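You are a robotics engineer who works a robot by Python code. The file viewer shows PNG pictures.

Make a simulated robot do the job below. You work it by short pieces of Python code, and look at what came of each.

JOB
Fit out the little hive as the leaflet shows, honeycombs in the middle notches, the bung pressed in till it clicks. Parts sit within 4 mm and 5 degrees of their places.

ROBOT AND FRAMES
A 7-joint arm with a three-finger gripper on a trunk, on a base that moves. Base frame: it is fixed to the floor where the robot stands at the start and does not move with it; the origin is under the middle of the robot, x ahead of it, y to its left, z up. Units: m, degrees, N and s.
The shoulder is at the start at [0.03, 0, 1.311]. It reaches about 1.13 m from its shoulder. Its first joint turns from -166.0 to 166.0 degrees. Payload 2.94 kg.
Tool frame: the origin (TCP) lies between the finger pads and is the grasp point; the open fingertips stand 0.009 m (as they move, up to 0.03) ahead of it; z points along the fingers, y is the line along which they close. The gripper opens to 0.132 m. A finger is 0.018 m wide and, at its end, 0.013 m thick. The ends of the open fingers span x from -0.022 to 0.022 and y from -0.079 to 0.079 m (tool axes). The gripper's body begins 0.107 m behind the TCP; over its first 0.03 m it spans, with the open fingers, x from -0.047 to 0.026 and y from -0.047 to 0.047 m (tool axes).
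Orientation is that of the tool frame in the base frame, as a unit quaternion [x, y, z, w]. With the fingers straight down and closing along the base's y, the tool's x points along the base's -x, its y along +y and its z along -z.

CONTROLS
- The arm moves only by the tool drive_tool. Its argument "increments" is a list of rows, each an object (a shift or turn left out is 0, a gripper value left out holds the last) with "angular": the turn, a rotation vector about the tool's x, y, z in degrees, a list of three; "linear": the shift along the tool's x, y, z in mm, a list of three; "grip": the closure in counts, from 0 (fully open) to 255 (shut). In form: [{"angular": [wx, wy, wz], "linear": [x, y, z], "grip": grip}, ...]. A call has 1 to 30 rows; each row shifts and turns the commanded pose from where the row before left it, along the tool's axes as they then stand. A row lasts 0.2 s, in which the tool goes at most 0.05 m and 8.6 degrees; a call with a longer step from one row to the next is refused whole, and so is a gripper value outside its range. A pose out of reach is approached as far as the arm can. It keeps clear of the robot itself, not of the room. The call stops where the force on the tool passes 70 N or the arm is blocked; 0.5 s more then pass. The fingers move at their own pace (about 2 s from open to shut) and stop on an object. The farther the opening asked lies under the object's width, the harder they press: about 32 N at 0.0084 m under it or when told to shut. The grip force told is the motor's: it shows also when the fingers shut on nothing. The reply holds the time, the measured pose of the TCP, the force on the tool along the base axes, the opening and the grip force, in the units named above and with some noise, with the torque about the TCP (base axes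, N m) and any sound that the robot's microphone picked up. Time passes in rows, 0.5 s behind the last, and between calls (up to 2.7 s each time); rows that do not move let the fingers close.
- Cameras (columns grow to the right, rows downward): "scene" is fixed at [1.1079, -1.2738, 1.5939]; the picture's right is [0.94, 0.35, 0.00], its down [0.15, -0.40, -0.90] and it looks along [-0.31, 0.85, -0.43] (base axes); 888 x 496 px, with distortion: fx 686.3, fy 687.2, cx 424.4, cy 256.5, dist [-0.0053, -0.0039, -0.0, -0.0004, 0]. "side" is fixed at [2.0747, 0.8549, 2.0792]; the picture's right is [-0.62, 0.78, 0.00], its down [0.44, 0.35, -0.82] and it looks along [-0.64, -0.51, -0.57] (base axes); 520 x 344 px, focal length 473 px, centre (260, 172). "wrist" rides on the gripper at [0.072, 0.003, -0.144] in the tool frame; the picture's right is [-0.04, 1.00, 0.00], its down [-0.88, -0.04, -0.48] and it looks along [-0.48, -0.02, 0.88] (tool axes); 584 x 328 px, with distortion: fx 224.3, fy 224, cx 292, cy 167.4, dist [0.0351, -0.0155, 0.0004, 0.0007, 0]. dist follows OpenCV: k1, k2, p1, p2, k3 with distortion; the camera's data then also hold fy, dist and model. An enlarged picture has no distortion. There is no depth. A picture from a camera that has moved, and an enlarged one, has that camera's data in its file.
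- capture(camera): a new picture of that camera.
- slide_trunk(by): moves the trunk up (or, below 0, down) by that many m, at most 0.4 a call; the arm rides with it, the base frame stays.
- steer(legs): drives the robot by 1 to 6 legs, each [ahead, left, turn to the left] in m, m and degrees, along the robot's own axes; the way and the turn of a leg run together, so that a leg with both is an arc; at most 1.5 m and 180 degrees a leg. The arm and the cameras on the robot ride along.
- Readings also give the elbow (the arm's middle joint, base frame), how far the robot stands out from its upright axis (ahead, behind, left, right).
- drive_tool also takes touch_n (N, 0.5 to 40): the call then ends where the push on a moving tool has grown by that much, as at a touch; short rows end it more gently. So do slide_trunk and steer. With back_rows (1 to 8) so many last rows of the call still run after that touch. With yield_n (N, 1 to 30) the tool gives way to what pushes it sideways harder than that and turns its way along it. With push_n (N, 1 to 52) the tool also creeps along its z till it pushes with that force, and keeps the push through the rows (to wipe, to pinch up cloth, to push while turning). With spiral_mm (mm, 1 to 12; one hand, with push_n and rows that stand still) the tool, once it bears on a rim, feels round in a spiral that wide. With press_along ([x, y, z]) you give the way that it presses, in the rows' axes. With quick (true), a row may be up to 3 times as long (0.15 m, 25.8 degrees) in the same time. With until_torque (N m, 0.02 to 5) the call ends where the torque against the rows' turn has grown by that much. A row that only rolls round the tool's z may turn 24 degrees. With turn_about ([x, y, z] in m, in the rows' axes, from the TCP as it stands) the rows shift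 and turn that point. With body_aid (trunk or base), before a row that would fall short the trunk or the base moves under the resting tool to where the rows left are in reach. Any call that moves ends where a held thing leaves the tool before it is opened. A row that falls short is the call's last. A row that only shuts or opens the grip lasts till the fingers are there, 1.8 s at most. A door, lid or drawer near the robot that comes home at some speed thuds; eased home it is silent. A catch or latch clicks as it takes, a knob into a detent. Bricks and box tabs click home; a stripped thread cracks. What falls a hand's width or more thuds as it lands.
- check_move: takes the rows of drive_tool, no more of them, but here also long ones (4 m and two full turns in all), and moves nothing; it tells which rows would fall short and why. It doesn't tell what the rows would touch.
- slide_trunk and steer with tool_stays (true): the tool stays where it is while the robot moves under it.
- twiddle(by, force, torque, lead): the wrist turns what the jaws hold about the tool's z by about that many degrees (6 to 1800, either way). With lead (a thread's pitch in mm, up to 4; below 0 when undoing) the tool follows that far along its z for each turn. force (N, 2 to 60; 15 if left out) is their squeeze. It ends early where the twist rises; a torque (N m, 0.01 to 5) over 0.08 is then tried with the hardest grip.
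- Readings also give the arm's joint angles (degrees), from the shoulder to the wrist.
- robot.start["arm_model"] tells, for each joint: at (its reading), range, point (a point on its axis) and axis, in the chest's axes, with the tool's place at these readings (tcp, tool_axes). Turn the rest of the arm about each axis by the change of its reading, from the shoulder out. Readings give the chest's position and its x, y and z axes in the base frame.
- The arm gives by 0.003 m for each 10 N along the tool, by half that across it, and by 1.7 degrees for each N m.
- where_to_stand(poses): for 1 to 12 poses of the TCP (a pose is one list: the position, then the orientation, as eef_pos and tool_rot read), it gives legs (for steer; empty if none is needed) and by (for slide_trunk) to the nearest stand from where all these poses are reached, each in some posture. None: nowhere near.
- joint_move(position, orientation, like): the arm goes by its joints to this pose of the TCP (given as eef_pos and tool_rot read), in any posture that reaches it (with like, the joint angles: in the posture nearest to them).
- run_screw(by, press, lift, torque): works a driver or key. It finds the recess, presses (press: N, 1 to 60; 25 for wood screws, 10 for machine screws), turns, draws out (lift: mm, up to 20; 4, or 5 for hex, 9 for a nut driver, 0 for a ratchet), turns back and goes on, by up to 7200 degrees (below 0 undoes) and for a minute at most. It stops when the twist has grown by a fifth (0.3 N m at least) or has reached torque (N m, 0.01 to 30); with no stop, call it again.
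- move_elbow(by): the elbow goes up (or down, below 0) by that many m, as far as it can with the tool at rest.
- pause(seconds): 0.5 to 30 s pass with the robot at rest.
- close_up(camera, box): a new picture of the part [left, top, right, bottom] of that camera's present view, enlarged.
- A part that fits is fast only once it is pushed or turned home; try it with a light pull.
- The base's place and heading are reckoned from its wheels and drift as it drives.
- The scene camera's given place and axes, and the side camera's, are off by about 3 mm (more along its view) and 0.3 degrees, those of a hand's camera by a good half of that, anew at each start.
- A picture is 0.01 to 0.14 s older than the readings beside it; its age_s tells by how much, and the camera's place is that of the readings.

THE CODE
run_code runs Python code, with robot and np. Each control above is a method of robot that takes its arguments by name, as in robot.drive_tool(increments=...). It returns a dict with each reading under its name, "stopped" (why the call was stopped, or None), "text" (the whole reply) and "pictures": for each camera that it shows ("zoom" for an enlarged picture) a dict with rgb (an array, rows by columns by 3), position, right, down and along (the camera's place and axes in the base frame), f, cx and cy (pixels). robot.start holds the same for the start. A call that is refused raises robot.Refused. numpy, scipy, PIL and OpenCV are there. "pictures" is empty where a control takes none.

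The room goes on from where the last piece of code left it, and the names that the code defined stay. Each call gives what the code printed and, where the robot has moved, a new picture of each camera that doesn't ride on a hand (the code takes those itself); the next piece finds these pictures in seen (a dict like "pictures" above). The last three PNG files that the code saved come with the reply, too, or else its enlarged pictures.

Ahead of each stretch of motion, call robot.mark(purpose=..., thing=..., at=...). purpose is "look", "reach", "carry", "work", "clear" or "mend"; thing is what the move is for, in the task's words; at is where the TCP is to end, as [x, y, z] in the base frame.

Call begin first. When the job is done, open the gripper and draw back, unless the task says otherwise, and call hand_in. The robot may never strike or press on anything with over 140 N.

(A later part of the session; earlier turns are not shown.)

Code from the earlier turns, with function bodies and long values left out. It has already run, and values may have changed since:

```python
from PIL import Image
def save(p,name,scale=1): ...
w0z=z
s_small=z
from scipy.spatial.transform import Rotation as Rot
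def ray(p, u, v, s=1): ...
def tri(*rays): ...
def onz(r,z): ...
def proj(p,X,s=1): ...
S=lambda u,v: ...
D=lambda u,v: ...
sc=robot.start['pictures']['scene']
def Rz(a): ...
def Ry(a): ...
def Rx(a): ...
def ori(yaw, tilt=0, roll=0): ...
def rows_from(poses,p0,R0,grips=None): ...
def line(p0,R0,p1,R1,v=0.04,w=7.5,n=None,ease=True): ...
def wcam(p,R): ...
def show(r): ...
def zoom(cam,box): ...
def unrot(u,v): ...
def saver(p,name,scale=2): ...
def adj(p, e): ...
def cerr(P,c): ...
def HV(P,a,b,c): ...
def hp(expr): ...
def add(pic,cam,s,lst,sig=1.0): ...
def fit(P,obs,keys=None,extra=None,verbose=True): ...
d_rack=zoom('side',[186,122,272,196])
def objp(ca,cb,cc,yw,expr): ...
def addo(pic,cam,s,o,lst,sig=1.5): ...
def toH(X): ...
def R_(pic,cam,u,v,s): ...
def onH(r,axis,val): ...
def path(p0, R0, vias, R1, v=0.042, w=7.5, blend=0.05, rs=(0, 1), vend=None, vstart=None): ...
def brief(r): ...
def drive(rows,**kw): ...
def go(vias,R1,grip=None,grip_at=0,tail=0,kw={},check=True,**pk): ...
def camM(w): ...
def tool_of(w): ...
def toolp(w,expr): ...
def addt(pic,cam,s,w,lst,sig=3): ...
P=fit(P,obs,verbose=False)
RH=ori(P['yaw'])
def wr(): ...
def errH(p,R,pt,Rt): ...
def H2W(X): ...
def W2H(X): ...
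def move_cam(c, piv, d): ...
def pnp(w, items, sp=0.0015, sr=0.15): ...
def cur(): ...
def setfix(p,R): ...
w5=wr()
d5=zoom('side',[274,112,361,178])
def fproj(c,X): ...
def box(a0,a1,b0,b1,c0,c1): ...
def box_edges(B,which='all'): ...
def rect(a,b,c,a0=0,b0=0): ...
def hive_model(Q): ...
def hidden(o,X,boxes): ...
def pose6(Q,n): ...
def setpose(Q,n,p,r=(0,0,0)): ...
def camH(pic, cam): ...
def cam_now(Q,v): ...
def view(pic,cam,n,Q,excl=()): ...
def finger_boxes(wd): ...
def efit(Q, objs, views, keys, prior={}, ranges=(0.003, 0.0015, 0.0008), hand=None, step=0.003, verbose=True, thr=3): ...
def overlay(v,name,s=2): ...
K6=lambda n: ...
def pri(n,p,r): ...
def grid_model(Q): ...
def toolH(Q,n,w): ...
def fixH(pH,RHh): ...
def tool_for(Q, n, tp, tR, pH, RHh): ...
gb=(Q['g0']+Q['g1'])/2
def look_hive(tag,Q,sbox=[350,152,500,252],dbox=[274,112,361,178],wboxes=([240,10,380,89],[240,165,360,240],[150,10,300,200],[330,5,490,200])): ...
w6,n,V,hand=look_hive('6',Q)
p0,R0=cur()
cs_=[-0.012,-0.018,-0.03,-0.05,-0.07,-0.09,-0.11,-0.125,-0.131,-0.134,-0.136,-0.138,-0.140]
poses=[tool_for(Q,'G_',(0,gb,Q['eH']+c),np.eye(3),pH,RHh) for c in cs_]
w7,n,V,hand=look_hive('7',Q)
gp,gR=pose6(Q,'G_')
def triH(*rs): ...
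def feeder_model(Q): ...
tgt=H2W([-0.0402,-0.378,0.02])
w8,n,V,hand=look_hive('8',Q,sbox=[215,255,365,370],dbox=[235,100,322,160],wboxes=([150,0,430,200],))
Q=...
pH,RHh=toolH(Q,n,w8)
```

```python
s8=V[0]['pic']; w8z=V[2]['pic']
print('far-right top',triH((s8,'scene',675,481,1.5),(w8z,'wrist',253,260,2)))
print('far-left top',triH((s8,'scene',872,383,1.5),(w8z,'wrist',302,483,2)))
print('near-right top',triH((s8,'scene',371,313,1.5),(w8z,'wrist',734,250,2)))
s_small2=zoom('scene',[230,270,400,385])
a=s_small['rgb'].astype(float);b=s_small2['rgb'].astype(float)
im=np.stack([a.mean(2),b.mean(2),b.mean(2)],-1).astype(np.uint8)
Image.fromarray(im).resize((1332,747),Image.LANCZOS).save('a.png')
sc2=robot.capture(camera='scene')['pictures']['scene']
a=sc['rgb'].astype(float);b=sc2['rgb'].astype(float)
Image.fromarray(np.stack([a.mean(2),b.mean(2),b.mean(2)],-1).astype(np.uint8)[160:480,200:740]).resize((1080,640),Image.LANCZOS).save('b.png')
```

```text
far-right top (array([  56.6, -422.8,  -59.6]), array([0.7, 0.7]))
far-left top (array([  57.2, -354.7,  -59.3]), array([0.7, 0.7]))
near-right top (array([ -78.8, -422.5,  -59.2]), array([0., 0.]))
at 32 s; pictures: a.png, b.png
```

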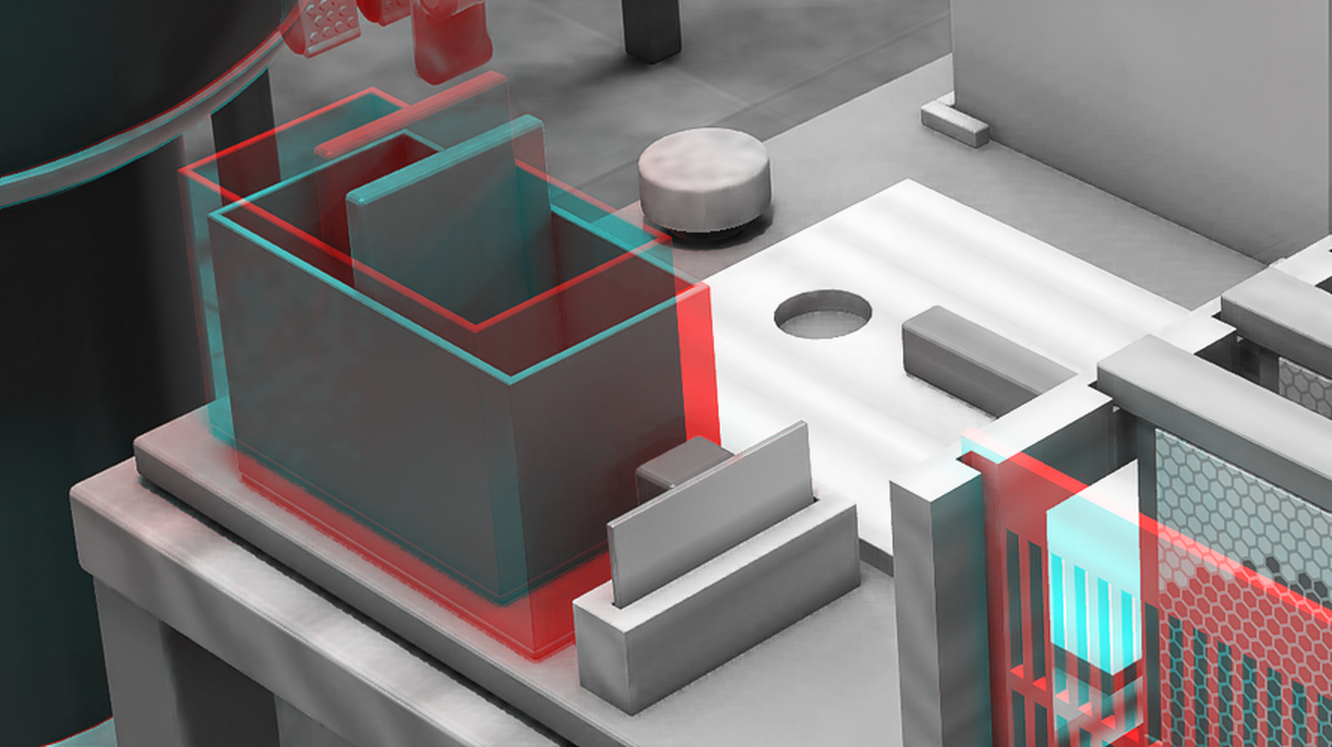

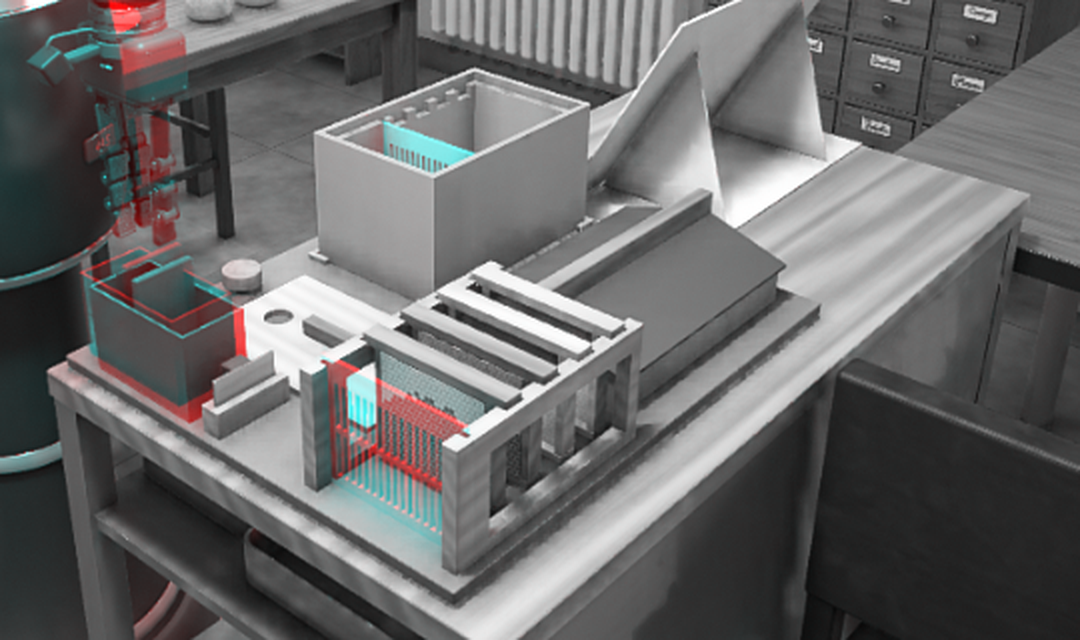

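```python
Q.update(dA=0.068,dB=0.0341,dH=0.0895,dw=0.0022,dT=0.0035,dhH=0.119,dhB=0.0315); setpose(Q,'F_',(-0.011,-0.3886,-0.149),(0,0,-0.2)); setpose(Q,n,(0,0,0))
Q=efit(Q,[(feeder_model,'F_')],V,K6(n)+['F_a','F_b','F_c','F_rz','dA','dB','dH','dw','dT','dhH','dhB'],prior={**pri(n,.002,.2)},hand=hand,ranges=(0.002,0.001,0.0007))
overlay(V[0],'a.png',1.2)
pH,RHh=toolH(Q,n,w8); print(pH,hand[0])
print('slide top corners',triH((s8,'scene',771,620,1.5),(w8z,'wrist',222,276,2)),triH((s8,'scene',967,519,1.5),(w8z,'wrist',270,466,2)))
```

```text
W8_a=-1.97(0.18) W8_b=2.24(0.11) W8_c=1.18(0.21) W8_rx=0.05(0.05) W8_ry=-0.10(0.11) W8_rz=-0.16(0.05) F_a=-12.36(0.04) F_b=-386.39(0.03) F_c=-149.24(0.10) F_rz=-0.38(0.03) dA=68.22(0.03) dB=34.69(0.02) dH=89.28(0.10) dw=2.66(0.04) dT=3.71(0.07) dhH=117.76(0.13) dhB=31.20(0.10)
pts/med px [(432, 0.2), (466, 0.38), (292, 0.11)]
[-0.0404 -0.376   0.0181] [-0.0385 -0.3778  0.0165]
slide top corners (array([  83.2, -414.7,  -95.4]), array([0., 0.])) (array([  83.9, -346.4,  -96.1]), array([0.8, 0.8]))
at 32 s; pictures: a.png
```

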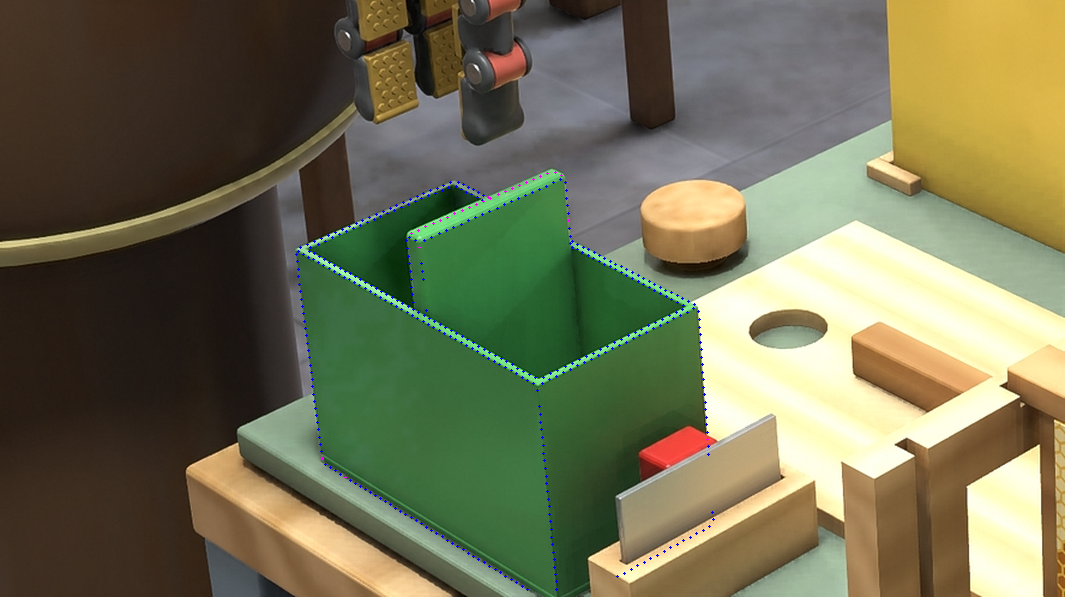

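```python
fixH(pH,RHh)
fa,fb=Q['F_a'],Q['F_b']; Rf=ori(P['yaw']+90+Q['F_rz']); tgt=H2W([fa,fb,-0.027])
robot.mark(purpose='reach',thing='feeder',at=list(tgt))
r=go([H2W([fa,fb,0.016]),tgt],Rf,v=0.018,blend=0.015,rs=(0,0.5),tail=1)
w9,n,V,hand=look_hive('9',Q,sbox=[215,255,365,370],dbox=[235,100,322,160],wboxes=([150,0,430,200],))
V[1]['excl']=[]
Q=efit(Q,[(feeder_model,'F_')],V,K6(n)+['F_a','F_b','F_rz'],prior={**pri(n,.002,.2)},hand=hand)
overlay(V[2],'b.png',2)
pH,RHh=toolH(Q,n,w9); print(pH,hand[0])
```

```text
t 33.6 stop: None | H [ -10.3 -389.4  -28.5] F_H [ 0.1 -0.4  0.1] T_H [-0.02  0.02  0.  ] w 0.0287 ff 0.1
   rows 7 err mm(H) [ 2.2 -3.2 -1.7] deg(H) [ 0.33 -0.05  0.12]
W9_a=-2.07(0.08) W9_b=0.21(0.09) W9_c=1.89(0.13) W9_rx=1.45(0.05) W9_ry=0.14(0.08) W9_rz=-0.14(0.06) F_a=-12.33(0.03) F_b=-386.37(0.03) F_rz=-0.40(0.03)
pts/med px [(360, 0.2), (410, 0.41), (305, 0.36)]
[-0.0119 -0.3898 -0.0272] [-0.0102 -0.3896 -0.0287]
at 34 s; pictures: scene, side, b.png
```

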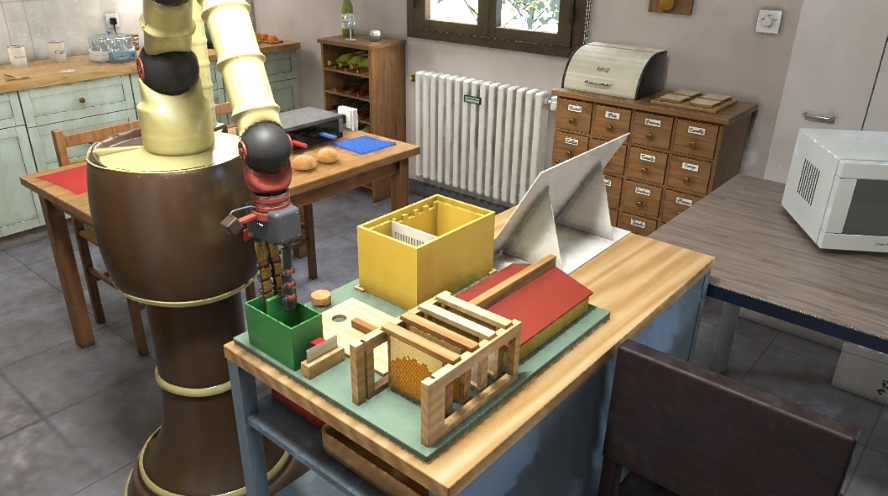

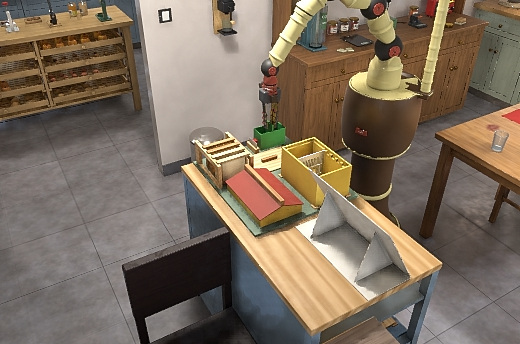

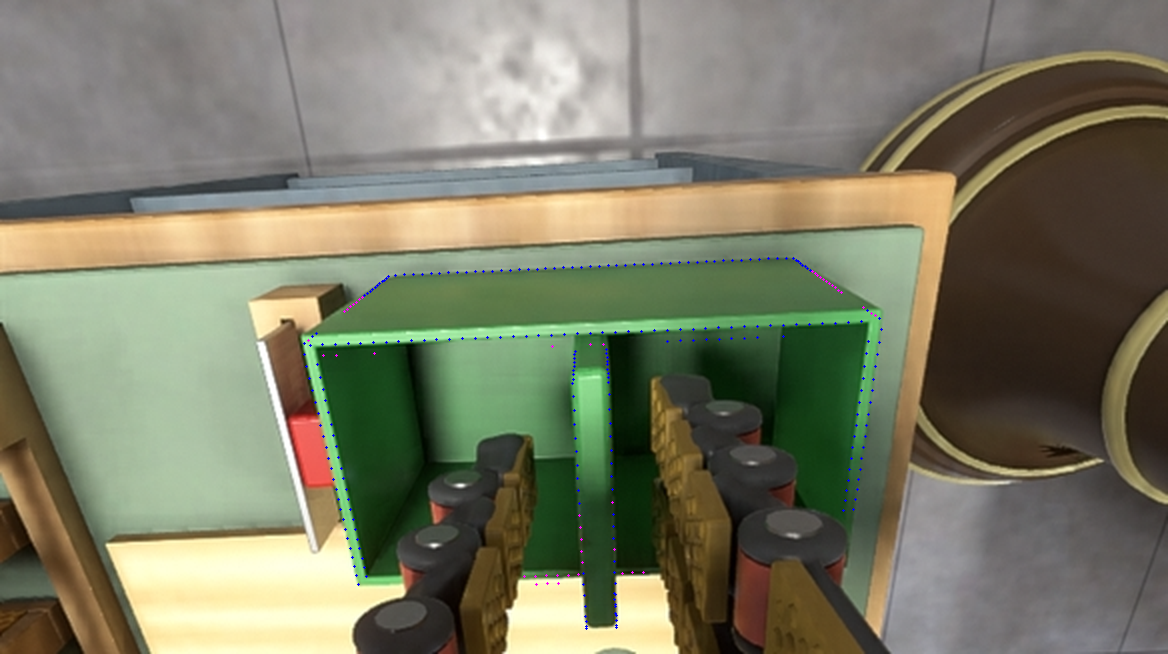

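```python
r=drive([{'grip':255},{}])
w9,n,V,hand=look_hive('9',Q,sbox=[215,255,365,370],dbox=[235,100,322,160],wboxes=([150,0,430,200],))
V[1]['excl']=[]; setpose(Q,n,(-0.002,0.002,0.0012))
Q=efit(Q,[(feeder_model,'F_')],V,K6(n)+['F_a','F_b','F_rz'],prior={**pri(n,.002,.05)},hand=hand,ranges=(0.003,0.002,0.001))
pH,RHh=toolH(Q,n,w9); print(pH,hand[0])
assert 0.004<r['grip_width']<0.011
fixH(pH,RHh); cb=(-Q['Bi']+Q['g0'])/2
pt,Rt=tool_for(Q,'F_',(0,cb,0.014),np.eye(3),pH,RHh); th=W2H(pt); print(th)
robot.mark(purpose='carry',thing='feeder',at=list(pt-[0,0,0.151]))
r=go([H2W([pH[0],pH[1],th[2]+0.015]),H2W([th[0],th[1],th[2]+0.015]),pt],Rt,v=0.035,blend=[0.08,0.015],rs=(0.3,0.8),tail=2,vstart=0.006)
w10,n,V,hand=look_hive('10',Q,sbox=[335,150,500,262],wboxes=([150,0,430,160],[150,100,430,260]))
setpose(Q,'F_',np.array([0,cb,0.014])+hand[0]-th)
Q=efit(Q,[(hive_model,None),(feeder_model,'F_')],V,K6(n)+K6('F_'),prior={**pri(n,.002,.1)},hand=hand,ranges=(0.004,0.002,0.001))
overlay(V[0],'a.png',1.2);overlay(V[2],'b.png',2)
```

```text
t 35.0 stop: None | H [ -11.  -389.4  -29. ] F_H [-0.1  1.   0.2] T_H [-0.   -0.02  0.02] w 0.0081 ff 32.0
   >> mean force: [0.02, 0.02, -0.06]
W9_a=-2.14(0.06) W9_b=2.73(0.05) W9_c=2.13(0.10) W9_rx=-0.02(0.03) W9_ry=0.07(0.04) W9_rz=-0.04(0.03) F_a=-12.33(0.03) F_b=-386.37(0.03) F_rz=-0.39(0.03)
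pts/med px [(366, 0.22), (401, 0.41), (307, 0.12)]
[-0.0126 -0.3866 -0.0269] [-0.0108 -0.3894 -0.029 ]
[-0.0003 -0.0772  0.1364]
t 39.6 stop: None | H [  0.1 -78.3 133.6] F_H [ 0.6  0.8 -1.4] T_H [0.01 0.01 0.  ] w 0.0081 ff 32.3
   >> mean force: [0.34, 0.14, -1.15]
   rows 18 err mm(H) [ 0.5 -1.5 -2.8] deg(H) [-0.28 -0.02  0.2 ]
W10_a=-1.01(0.07) W10_b=2.37(0.06) W10_c=1.16(0.07) W10_rx=0.05(0.03) W10_ry=0.19(0.04) W10_rz=-0.09(0.02) F_a=-0.51(0.05) F_b=-77.71(0.04) F_c=12.42(0.04) F_rx=-0.36(0.03) F_ry=0.01(0.03) F_rz=0.13(0.03)
pts/med px [(925, 0.25), (974, 0.23), (495, 0.2), (165, 0.25)]
at 40 s; pictures: scene, side, a.png, b.png
```

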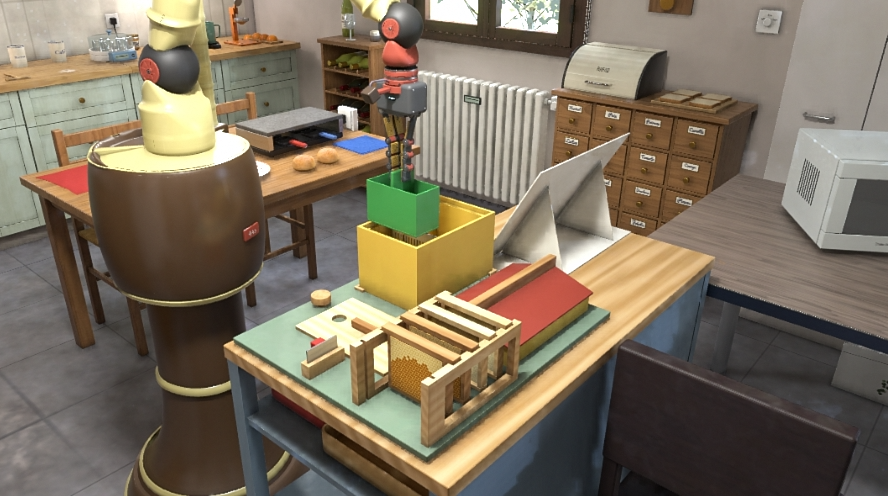

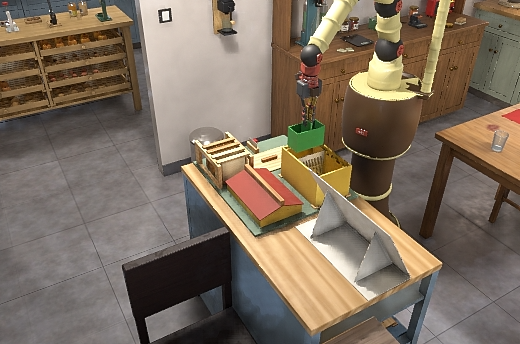

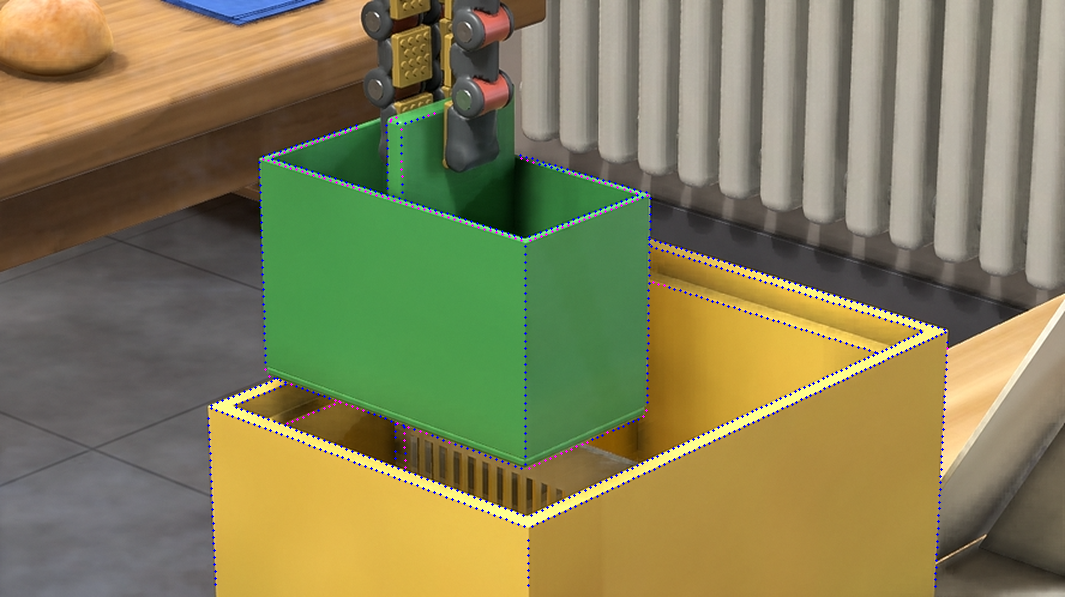

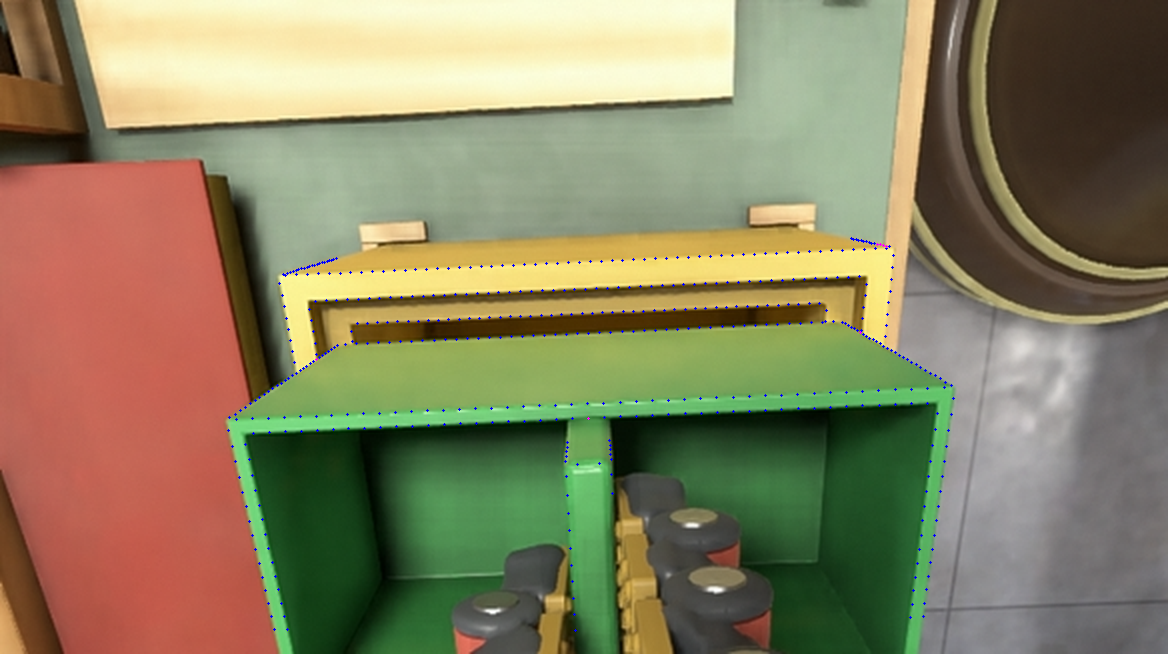

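```python
pH,RHh=toolH(Q,n,w10); fixH(pH,RHh); p0,R0=cur()
cs_=[0.004,-0.008,-0.02,-0.04,-0.06,-0.08,-0.10,-0.12,-0.131,-0.134,-0.136,-0.138,-0.140]
poses=[tool_for(Q,'F_',(0,cb,c),np.eye(3),pH,RHh) for c in cs_]
off=pH-pose6(Q,'F_')[0]
r=drive(rows_from(poses,p0,R0),touch_n=5)
w11,n,V,hand=look_hive('11',Q,wboxes=([100,0,480,200],[150,100,430,260]))
setpose(Q,n,(-0.001,0.0024,0.0012)); setpose(Q,'F_',(0,cb,hand[0][2]+0.001-off[2]))
Q=efit(Q,[(hive_model,None),(feeder_model,'F_')],V,K6(n)+K6('F_'),prior={**pri(n,.002,.1),**pri('F_',.003,.5)},hand=hand,ranges=(0.002,0.001))
overlay(V[2],'b.png',2)
```

```text
t 46.9 stop: stopped in row 13: the force on the tool changed by as much as was asked; the commanded pose now lies on the row's line, as far along as the tool got | H [  1.7 -78.3 -16.5] F_H [-0.7 -0.1 -1.2] T_H [ 0.01  0.03 -0.04] w 0.0081 ff 32.6
   >> stopped in row 13: the force on the tool changed by as much as was asked; the commanded pose now lies on the row's line, as far along as the tool got
W11_a=-2.08(0.04) W11_b=1.20(0.02) W11_c=0.79(0.03) W11_rx=-0.07(0.03) W11_ry=0.11(0.07) W11_rz=0.05(0.02) F_a=1.87(0.13) F_b=-76.69(0.24) F_c=-137.49(0.07) F_rx=0.03(0.13) F_ry=-0.33(0.09) F_rz=-0.41(0.08)
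pts/med px [(592, 0.16), (805, 0.21), (482, 0.15), (271, 0.23)]
at 47 s; pictures: scene, side, b.png
```

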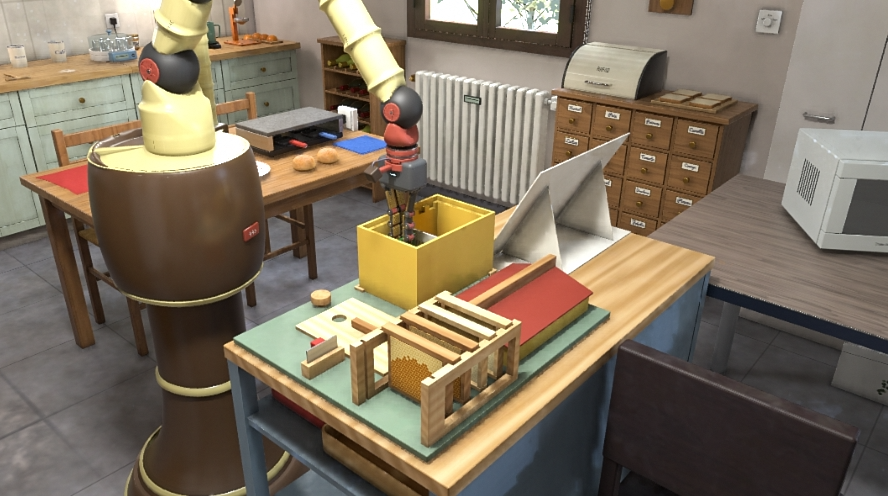

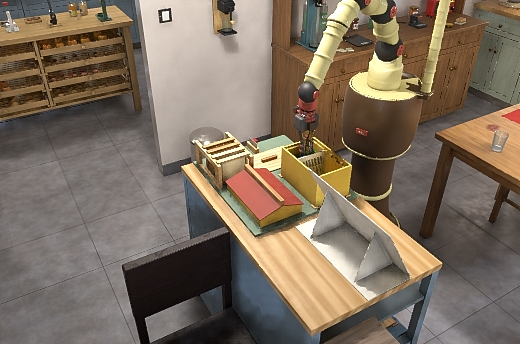

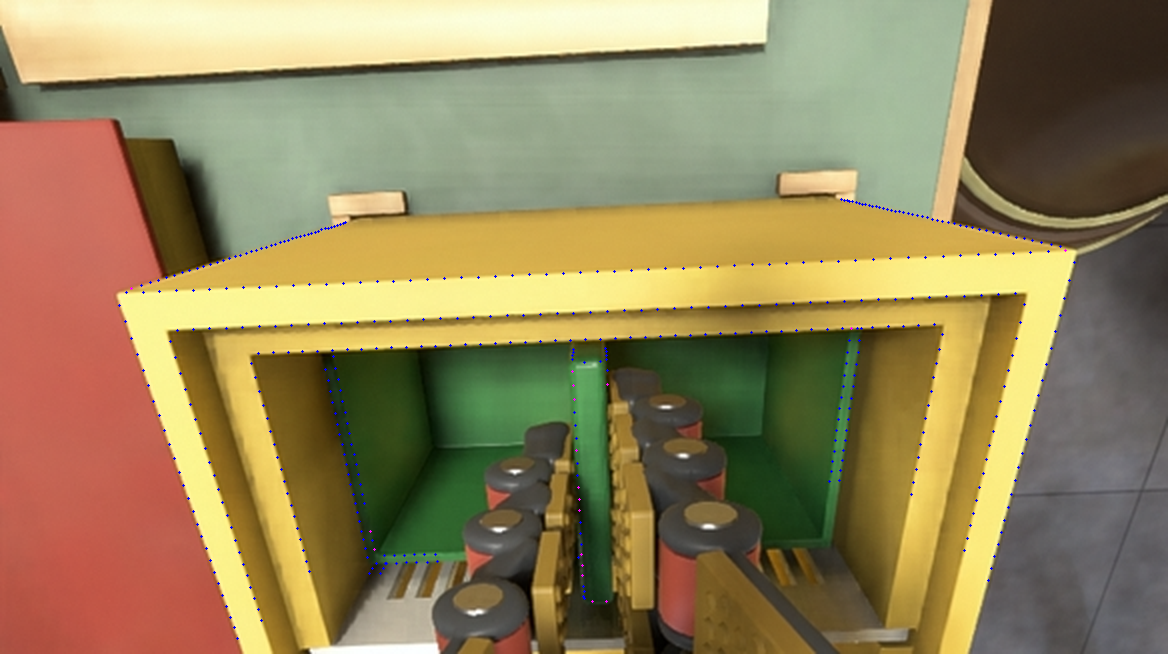

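```python
pH,RHh=toolH(Q,n,w11); print(pH)
robot.mark(purpose='clear',thing='feeder',at=list(H2W([pH[0],pH[1],0.06])))
r=drive([{'grip':197}])
fixH(pH,RHh)
tgt=H2W([P['fa0'],P['fb0'],0.022])
robot.mark(purpose='reach',thing='first honeycomb',at=list(H2W([P['fa0'],P['fb0'],-0.012])))
r=go([H2W([pH[0],pH[1],0.085]),H2W([P['fa0'],P['fb0'],0.085]),tgt],RH,blend=[0.045,0.06],rs=(0.13,0.9),w=8.2,tail=2)
def frame_model(Q):
    L,T,h,sa,sw,H,sT,bh=[Q[k] for k in ('fL','fT','fh','fsa','fsw','fH','fsT','fbh')]
    Bx=[box(-L,L,-T,T,-h,0),box(-sa,-sa+sw,-sT,sT,-H,-h),box(sa-sw,sa,-sT,sT,-H,-h),box(-sa,sa,-sT,sT,-H,-H+bh),box(-sa,sa,-0.004,0.004,-H,-h)]
    E=box_edges(Bx[0])+rect(sa,sT,-H)+[((s*sa,u*sT,-h),(s*sa,u*sT,-H)) for s in(-1,1) for u in (-1,1)]
    return E,Bx
def rack_model(Q):
    A,B,t=Q['rA'],Q['rB'],Q['rt']; H=0.1153
    Bx=[];E=[]
    for s in (-1,1):
        lo,hi=sorted([s*A,s*(A-t)])
        Bx+=[box(lo,hi,-B,B,-0.022,-0.003),box(lo,hi,-B,-B+0.035,-H,-0.003),box(lo,hi,B-0.014,B,-H,-0.003),box(lo,hi,-B,B,-H,-H+0.012)]
        E+=[((s*A,-B,0),(s*A,B,0))]
        for u in (-1,1): E+=[((lo,u*B,0),(hi,u*B,0)),((lo,u*B,0),(lo,u*B,-H)),((hi,u*B,0),(hi,u*B,-H))]
    return E,Bx
Q.update(fh=0.009,fsa=0.064,fsw=0.008,fH=0.1147,fsT=0.0096,fbh=0.007)
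setpose(Q,'K_',(P['ra'],P['rb'],P['rc']))
for i in range(4): setpose(Q,f'R{i}_',(P[f'fa{i}'],P[f'fb{i}'],P['fc']))
def look_rack(tag):
    w,n,V,hand=look_hive(tag,Q,sbox=[345,275,535,455],dbox=[186,122,272,196],wboxes=([230,0,400,96],[230,150,400,246],[180,0,560,240]))
    V[1]['excl']=[]; setpose(Q,n,(-0.0015,0,0.001)); return w,n,V,hand
w12,n,V,hand=look_rack('12')
objs=[(rack_model,'K_')]+[(frame_model,f'R{i}_') for i in range(4)]
keys=K6(n)+['K_a','K_b','K_c','K_rz','rA','rB','rt','fL','fT','fh','fsa','fsT','fH']+[f'R{i}_{k}' for i in range(4) for k in ('a','b','c')]
Q=efit(Q,objs,V,keys,prior={**pri(n,.002,.1)},hand=hand,ranges=(0.003,0.0015,0.001))
overlay(V[0],'a.png',1.5);overlay(V[4],'b.png',2)
pH,RHh=toolH(Q,n,w12); print(pH,hand[0])
```

```text
[ 0.0012 -0.0773 -0.0151]
t 47.8 stop: None | H [  1.9 -78.4 -16.8] F_H [-0.   0.9 -0.5] T_H [-0.01 -0.02  0.03] w 0.0305 ff 0.1
   >> mean force: [-0.5, -0.02, 0.41]
t 52.3 stop: None | H [ 279.2 -340.1   19.5] F_H [ 0.7 -1.3  0.5] T_H [-0.06 -0.02  0.01] w 0.0305 ff 0.0
   >> mean force: [-0.04, 0.03, -0.15]
   rows 18 err mm(H) [-0.4 -0.6 -2.3] deg(H) [ 0.32 -0.07 -0.16]
W12_a=-0.51(0.08) W12_b=-0.44(0.06) W12_c=1.93(0.08) W12_rx=0.17(0.03) W12_ry=-0.03(0.04) W12_rz=-0.04(0.02) K_a=279.21(0.04) K_b=-293.83(0.05) K_c=-33.57(0.05) K_rz=-0.03(0.01) rA=83.68(0.03) rB=119.44(0.05) rt=14.75(0.05) fL=76.61(0.05) fT=9.87(0.02) fh=9.88(0.06) fsa=63.70(0.04) fsT=8.60(0.05) fH=115.89(0.10) R0_a=279.22(0.06) R0_b=-338.50(0.04) R0_c=-27.07(0.05) R1_a=279.19(0.05) R1_b=-292.66(0.04) R1_c=-27.09(0.06) R2_a=279.14(0.05) R2_b=-246.80(0.05) R2_c=-26.91(0.04) R3_a=279.14(0.06) R3_b=-201.07(0.05) R3_c=-26.87(0.04)
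pts/med px [(1076, 0.22), (1206, 0.2), (214, 0.34), (65, 0.15), (721, 0.26)]
[ 0.279  -0.3393  0.0219] [ 0.2793 -0.3397  0.0197]
at 52 s; pictures: scene, side, a.png, b.png
```

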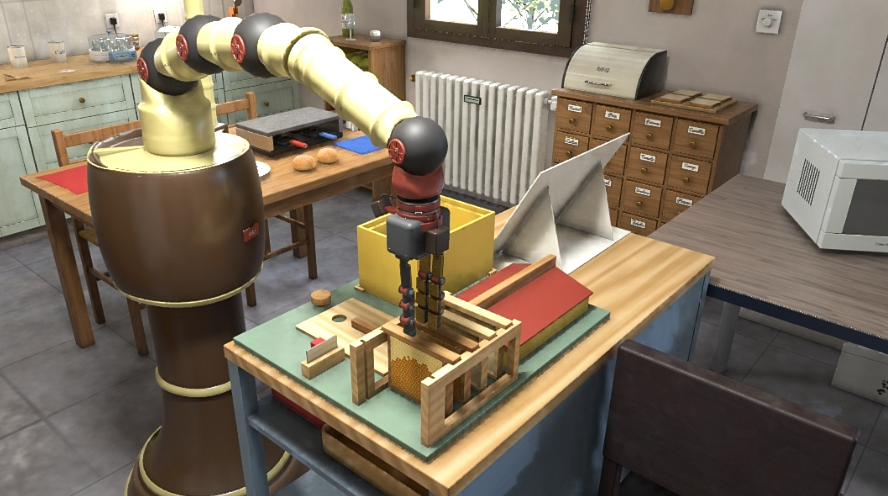

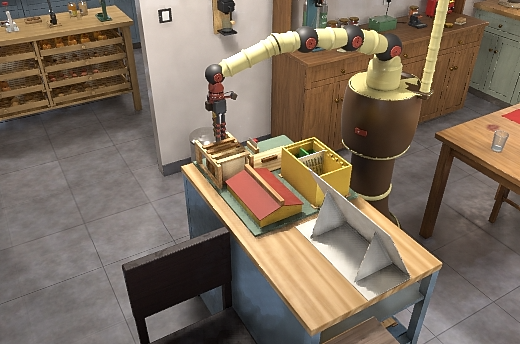

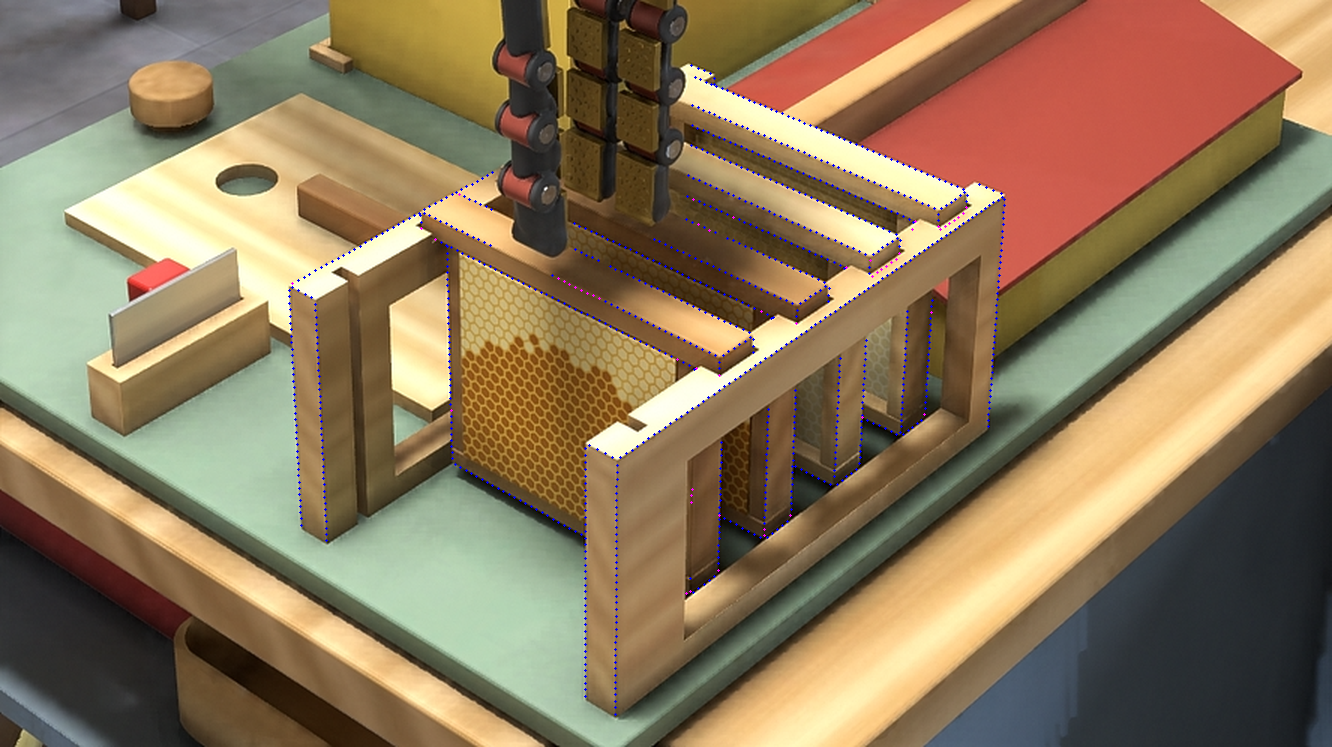

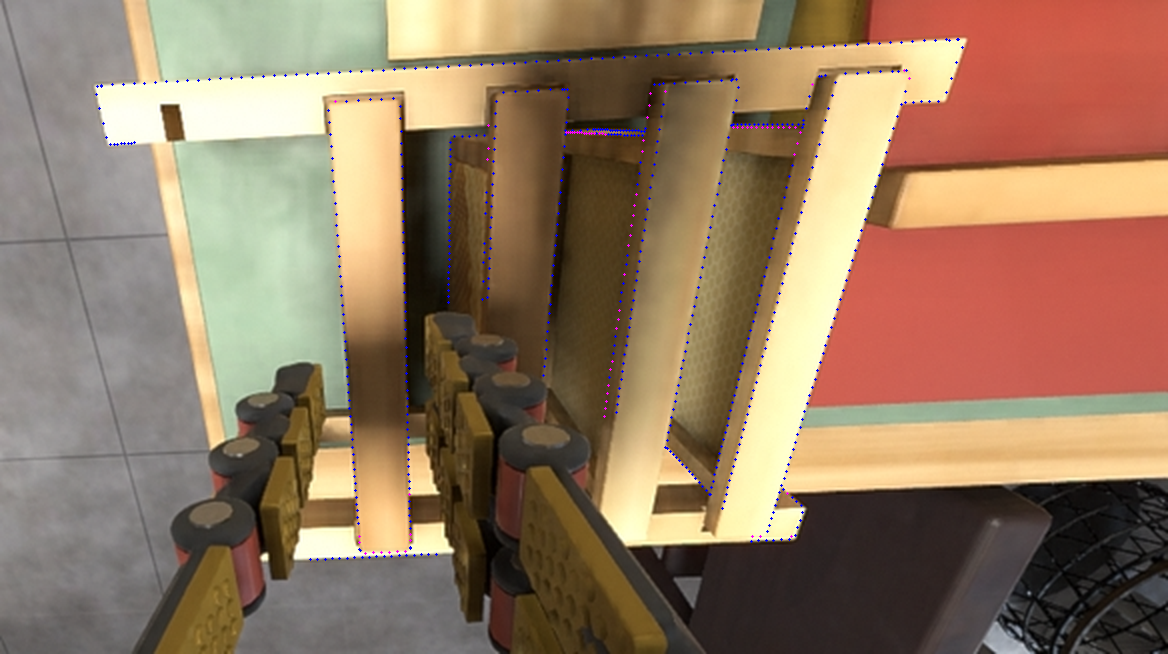

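```python
def ztip(wd): 
    y=wd/2; return 0.03-(0.0486-np.sqrt(0.0486**2-(y-0.027)**2))
print(ztip(0.0305),ztip(0.0197),ztip(0.004))
fixH(pH,RHh)
tgt=H2W([Q['R0_a'],Q['R0_b'],Q['R0_c']-0.010+ztip(0.0197)])
robot.mark(purpose='reach',thing='first honeycomb',at=list(tgt))
p0,R0=cur(); poses=path(p0,R0,[tgt],RH,v=0.014,rs=(0,0.6))
r=drive(rows_from(poses,p0,R0)+[{},{},{'grip':255},{}])
w13,n,V,hand=look_rack('13')
Q=efit(Q,objs,V,K6(n)+K6('R0_'),prior={**pri(n,.002,.1)},hand=hand,ranges=(0.003,0.0015,0.001))
pH,RHh=toolH(Q,n,w13); print(pH,hand[0])
s13=zoom('scene',[385,315,455,360]); saver(s13,'a.png',1.5)
d13=zoom('side',[195,128,245,160]); saver(d13,'b.png',2)
```

```text
0.028558217735618466 0.026873481283051115 0.023076852088419537
t 54.8 stop: None | H [ 280.2 -339.7  -13.6] F_H [ 0.4  0.1 -0.3] T_H [-0.    0.09 -0.05] w 0.0199 ff 32.0
   >> mean force: [0.13, 0.05, -0.09]
W13_a=-0.86(0.02) W13_b=0.27(0.03) W13_c=1.09(0.05) W13_rx=0.13(0.02) W13_ry=0.09(0.02) W13_rz=-0.14(0.01) R0_a=278.94(0.07) R0_b=-338.78(0.03) R0_c=-27.04(0.05) R0_rx=0.16(0.05) R0_ry=-0.07(0.04) R0_rz=-0.15(0.02)
pts/med px [(1023, 0.19), (1159, 0.19), (159, 0.28), (82, 0.27), (706, 0.31)]
[ 0.2793 -0.3386 -0.0105] [ 0.2802 -0.3394 -0.0129]
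at 55 s; pictures: scene, side, a.png, b.png
```

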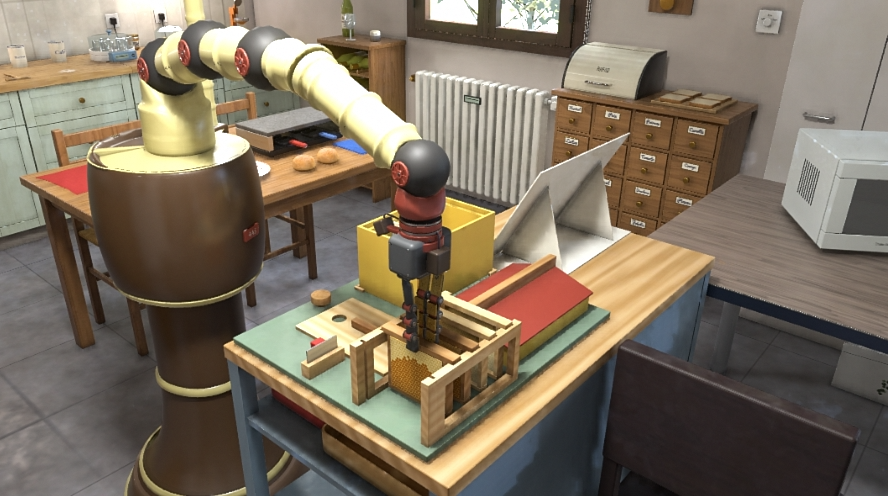

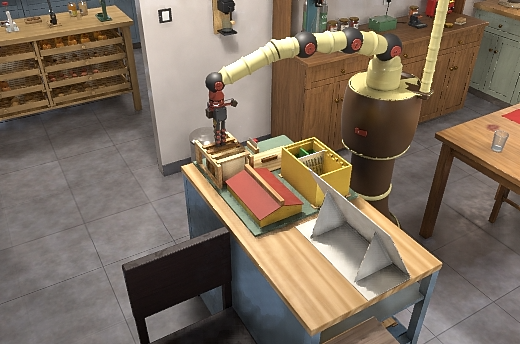

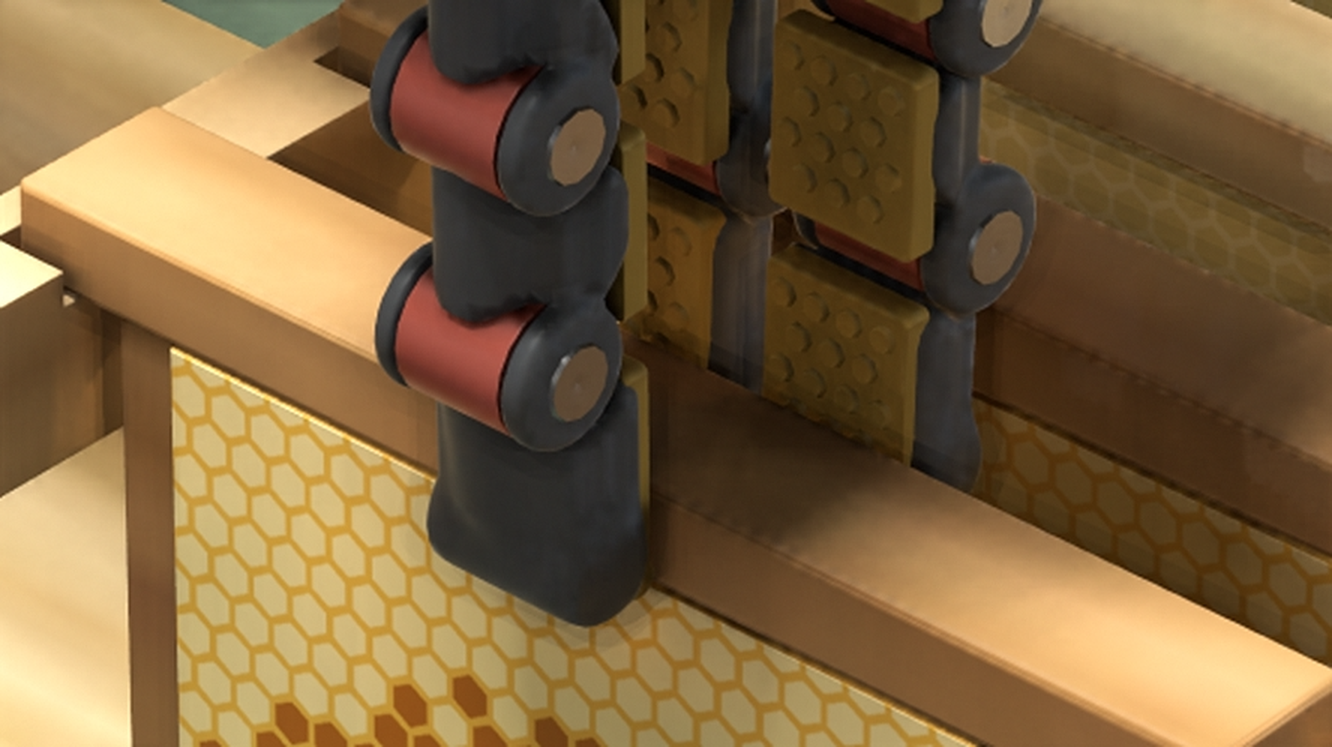

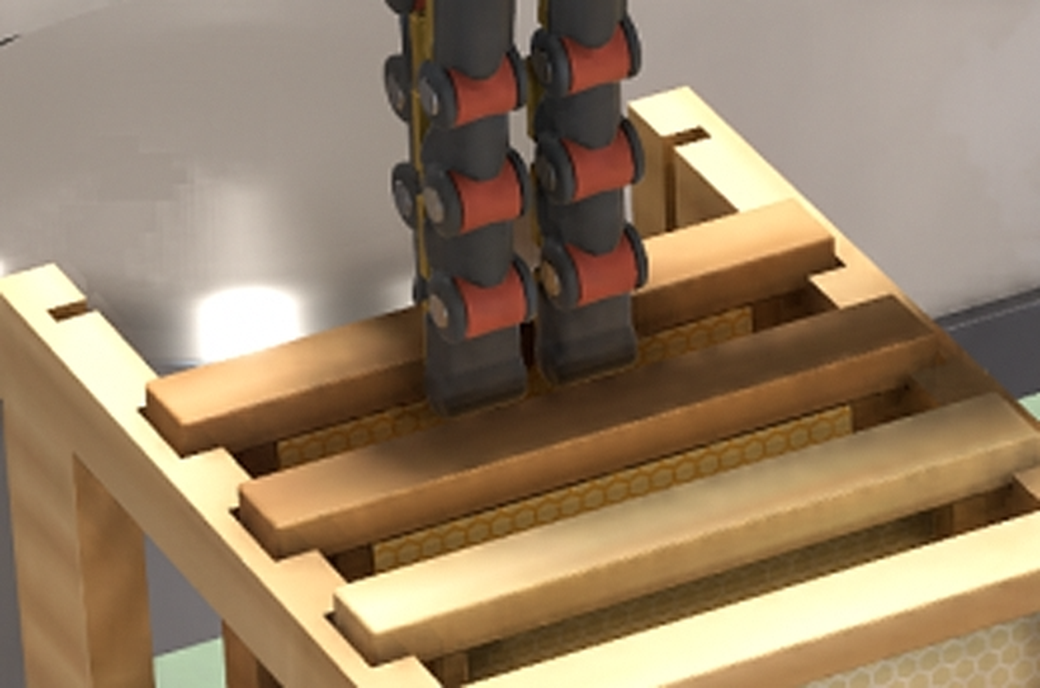

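```python
def path(p0,R0,vias,R1,v=0.042,w=7.5,blend=0.05,rs=(0,1),vend=None,vstart=None,acc=None):
    pts=[np.array(p0,float)]+[np.array(q,float) for q in vias]; dense=[pts[0]]
    for i in range(1,len(pts)-1):
        a,b,c=pts[i-1],pts[i],pts[i+1]; bl=blend[i-1] if isinstance(blend,(list,tuple)) else blend
        bl=bl if isinstance(bl,tuple) else (bl,bl)
        la,lc=np.linalg.norm(b-a),np.linalg.norm(c-b)
        d1=min(bl[0],la*(1 if i==1 else .5)); d2=min(bl[1],lc*(1 if i==len(pts)-2 else .5))
        s=b+(a-b)/la*d1; e=b+(c-b)/lc*d2
        dense+=list(np.linspace(dense[-1],s,20)[1:]); dense+=[(1-t)**2*s+2*t*(1-t)*b+t*t*e for t in np.linspace(0,1,200)[1:]]
    dense+=list(np.linspace(dense[-1],pts[-1],20)[1:]); dense=np.array(dense)
    s=np.r_[0,np.cumsum(np.linalg.norm(np.diff(dense,axis=0),axis=1))]+np.arange(len(dense))*1e-10
    Ls=s[-1]; rv=Rot.from_matrix(R0.T@R1).as_rotvec(); A=np.degrees(np.linalg.norm(rv))
    ss=np.linspace(0,Ls,300); ds=ss[1]; f=np.clip((ss/Ls-rs[0])/(rs[1]-rs[0]),0,1)
    X=np.stack([np.interp(ss,s,dense[:,k]) for k in range(3)],1)
    kap=np.r_[0,np.linalg.norm(np.diff(X,2,axis=0),axis=1)/ds**2,0]
    acc=acc or v*0.4
    vv=np.minimum(v,np.sqrt(acc*1.3/np.maximum(kap,1e-6))); vv[0]=vstart or v*0.25; vv[-1]=vend or v*0.15
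    vv[1:]=np.minimum(vv[1:],ds/np.maximum(np.diff(f)*A/w,1e-9))
    for i in range(1,300): vv[i]=min(vv[i],np.sqrt(vv[i-1]**2+2*acc*ds))
    for i in range(298,-1,-1): vv[i]=min(vv[i],np.sqrt(vv[i+1]**2+2*acc*0.7*ds))
    T=np.r_[0,np.cumsum(ds/np.minimum(vv[1:],(vv[1:]+vv[:-1])/2))]
    n=max(1,int(np.ceil(T[-1]))); tt=np.linspace(0,T[-1],n+1)[1:]; sq=np.interp(tt,T,ss); fq=np.interp(tt,T,f)
    return [(np.array([np.interp(x,s,dense[:,k]) for k in range(3)]),R0@Rot.from_rotvec(rv*g).as_matrix()) for x,g in zip(sq,fq)]
nb=[Q['n0']+Q['nw']/2+i*Q['npi'] for i in range(4)]; seat=-Q['dl']-Q['nd']+Q['fh']; print(nb,seat)
placed=[]
def carry_frame(i,k,name,pH,RHh,db=0):
    global Q
    fixH(pH,RHh); on=f'R{i}_'
    pt,Rt=tool_for(Q,on,(0,nb[k]+db,0.022),np.eye(3),pH,RHh); th=W2H(pt); zt=th[2]-0.022+Q['fH']+0.052
    robot.mark(purpose='carry',thing=name,at=list(pt+[0,0,seat-0.022]))
    r=go([H2W([pH[0],pH[1],zt]),H2W([th[0],th[1],zt]),pt],Rt,v=0.046,blend=[(0.065,0.09),(0.07,0.035)],rs=(0.25,0.7),tail=2,vstart=0.006)
    return measure_frame(i,np.array([0,nb[k]+db,0.022]),th,'h%d'%i)
def measure_frame(i,exp,th,tag):
    global Q
    on=f'R{i}_'
    w,n,V,hand=look_hive(tag,Q,sbox=[350,175,500,275],dbox=[274,122,361,188],wboxes=([210,0,390,101],[230,150,400,246],[60,0,520,260]))
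    setpose(Q,n,(-0.0008,0,0.0012)); setpose(Q,on,exp+hand[0]+[-0.0008,0.0004,0.002]-th)
    ob=[(hive_model,None),(grid_model,'G_'),(frame_model,on)]+[(frame_model,f'R{j}_') for j in placed]
    Q=efit(Q,ob,V,K6(n)+K6(on)+[f'R{j}_{k}' for j in placed for k in 'abc'],prior={**pri(n,.002,.1),**pri(on,.004,.7)},hand=hand,ranges=(0.003,0.002,0.001))
    overlay(V[0],'a.png',1.2);overlay(V[4],'b.png',2)
    pH,RHh=toolH(Q,n,w); print('tool',pH,hand[0]); return pH,RHh,V
pH,RHh,V=carry_frame(0,1,'first honeycomb',pH,RHh)
```

```text
[np.float64(-0.011896537206140407), np.float64(0.02396687941339269), np.float64(0.05983029603292579), np.float64(0.09569371265245889)] -0.014331306994693049
t 60.2 stop: None | H [ 0.1 22.9 32.6] F_H [ 0.3 -0.2 -1.1] T_H [ 0.04 -0.01  0.  ] w 0.0199 ff 32.1
   >> mean force: [-0.02, 0.19, -1.49]
   rows 22 err mm(H) [ 0.3 -1.6 -6. ] deg(H) [-0.03 -0.16  0.49]
Wh0_a=-2.52(0.03) Wh0_b=0.61(0.05) Wh0_c=1.79(0.05) Wh0_rx=0.17(0.03) Wh0_ry=-0.06(0.04) Wh0_rz=-0.07(0.01) R0_a=-1.02(0.04) R0_b=22.39(0.04) R0_c=17.99(0.05) R0_rx=0.56(0.15) R0_ry=-0.03(0.05) R0_rz=0.38(0.02)
pts/med px [(885, 0.18), (764, 0.15), (204, 0.35), (78, 0.33), (763, 0.25)]
tool [-0.0009  0.0227  0.0342] [0.0006 0.0226 0.0325]
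at 60 s; pictures: scene, side, a.png, b.png
```

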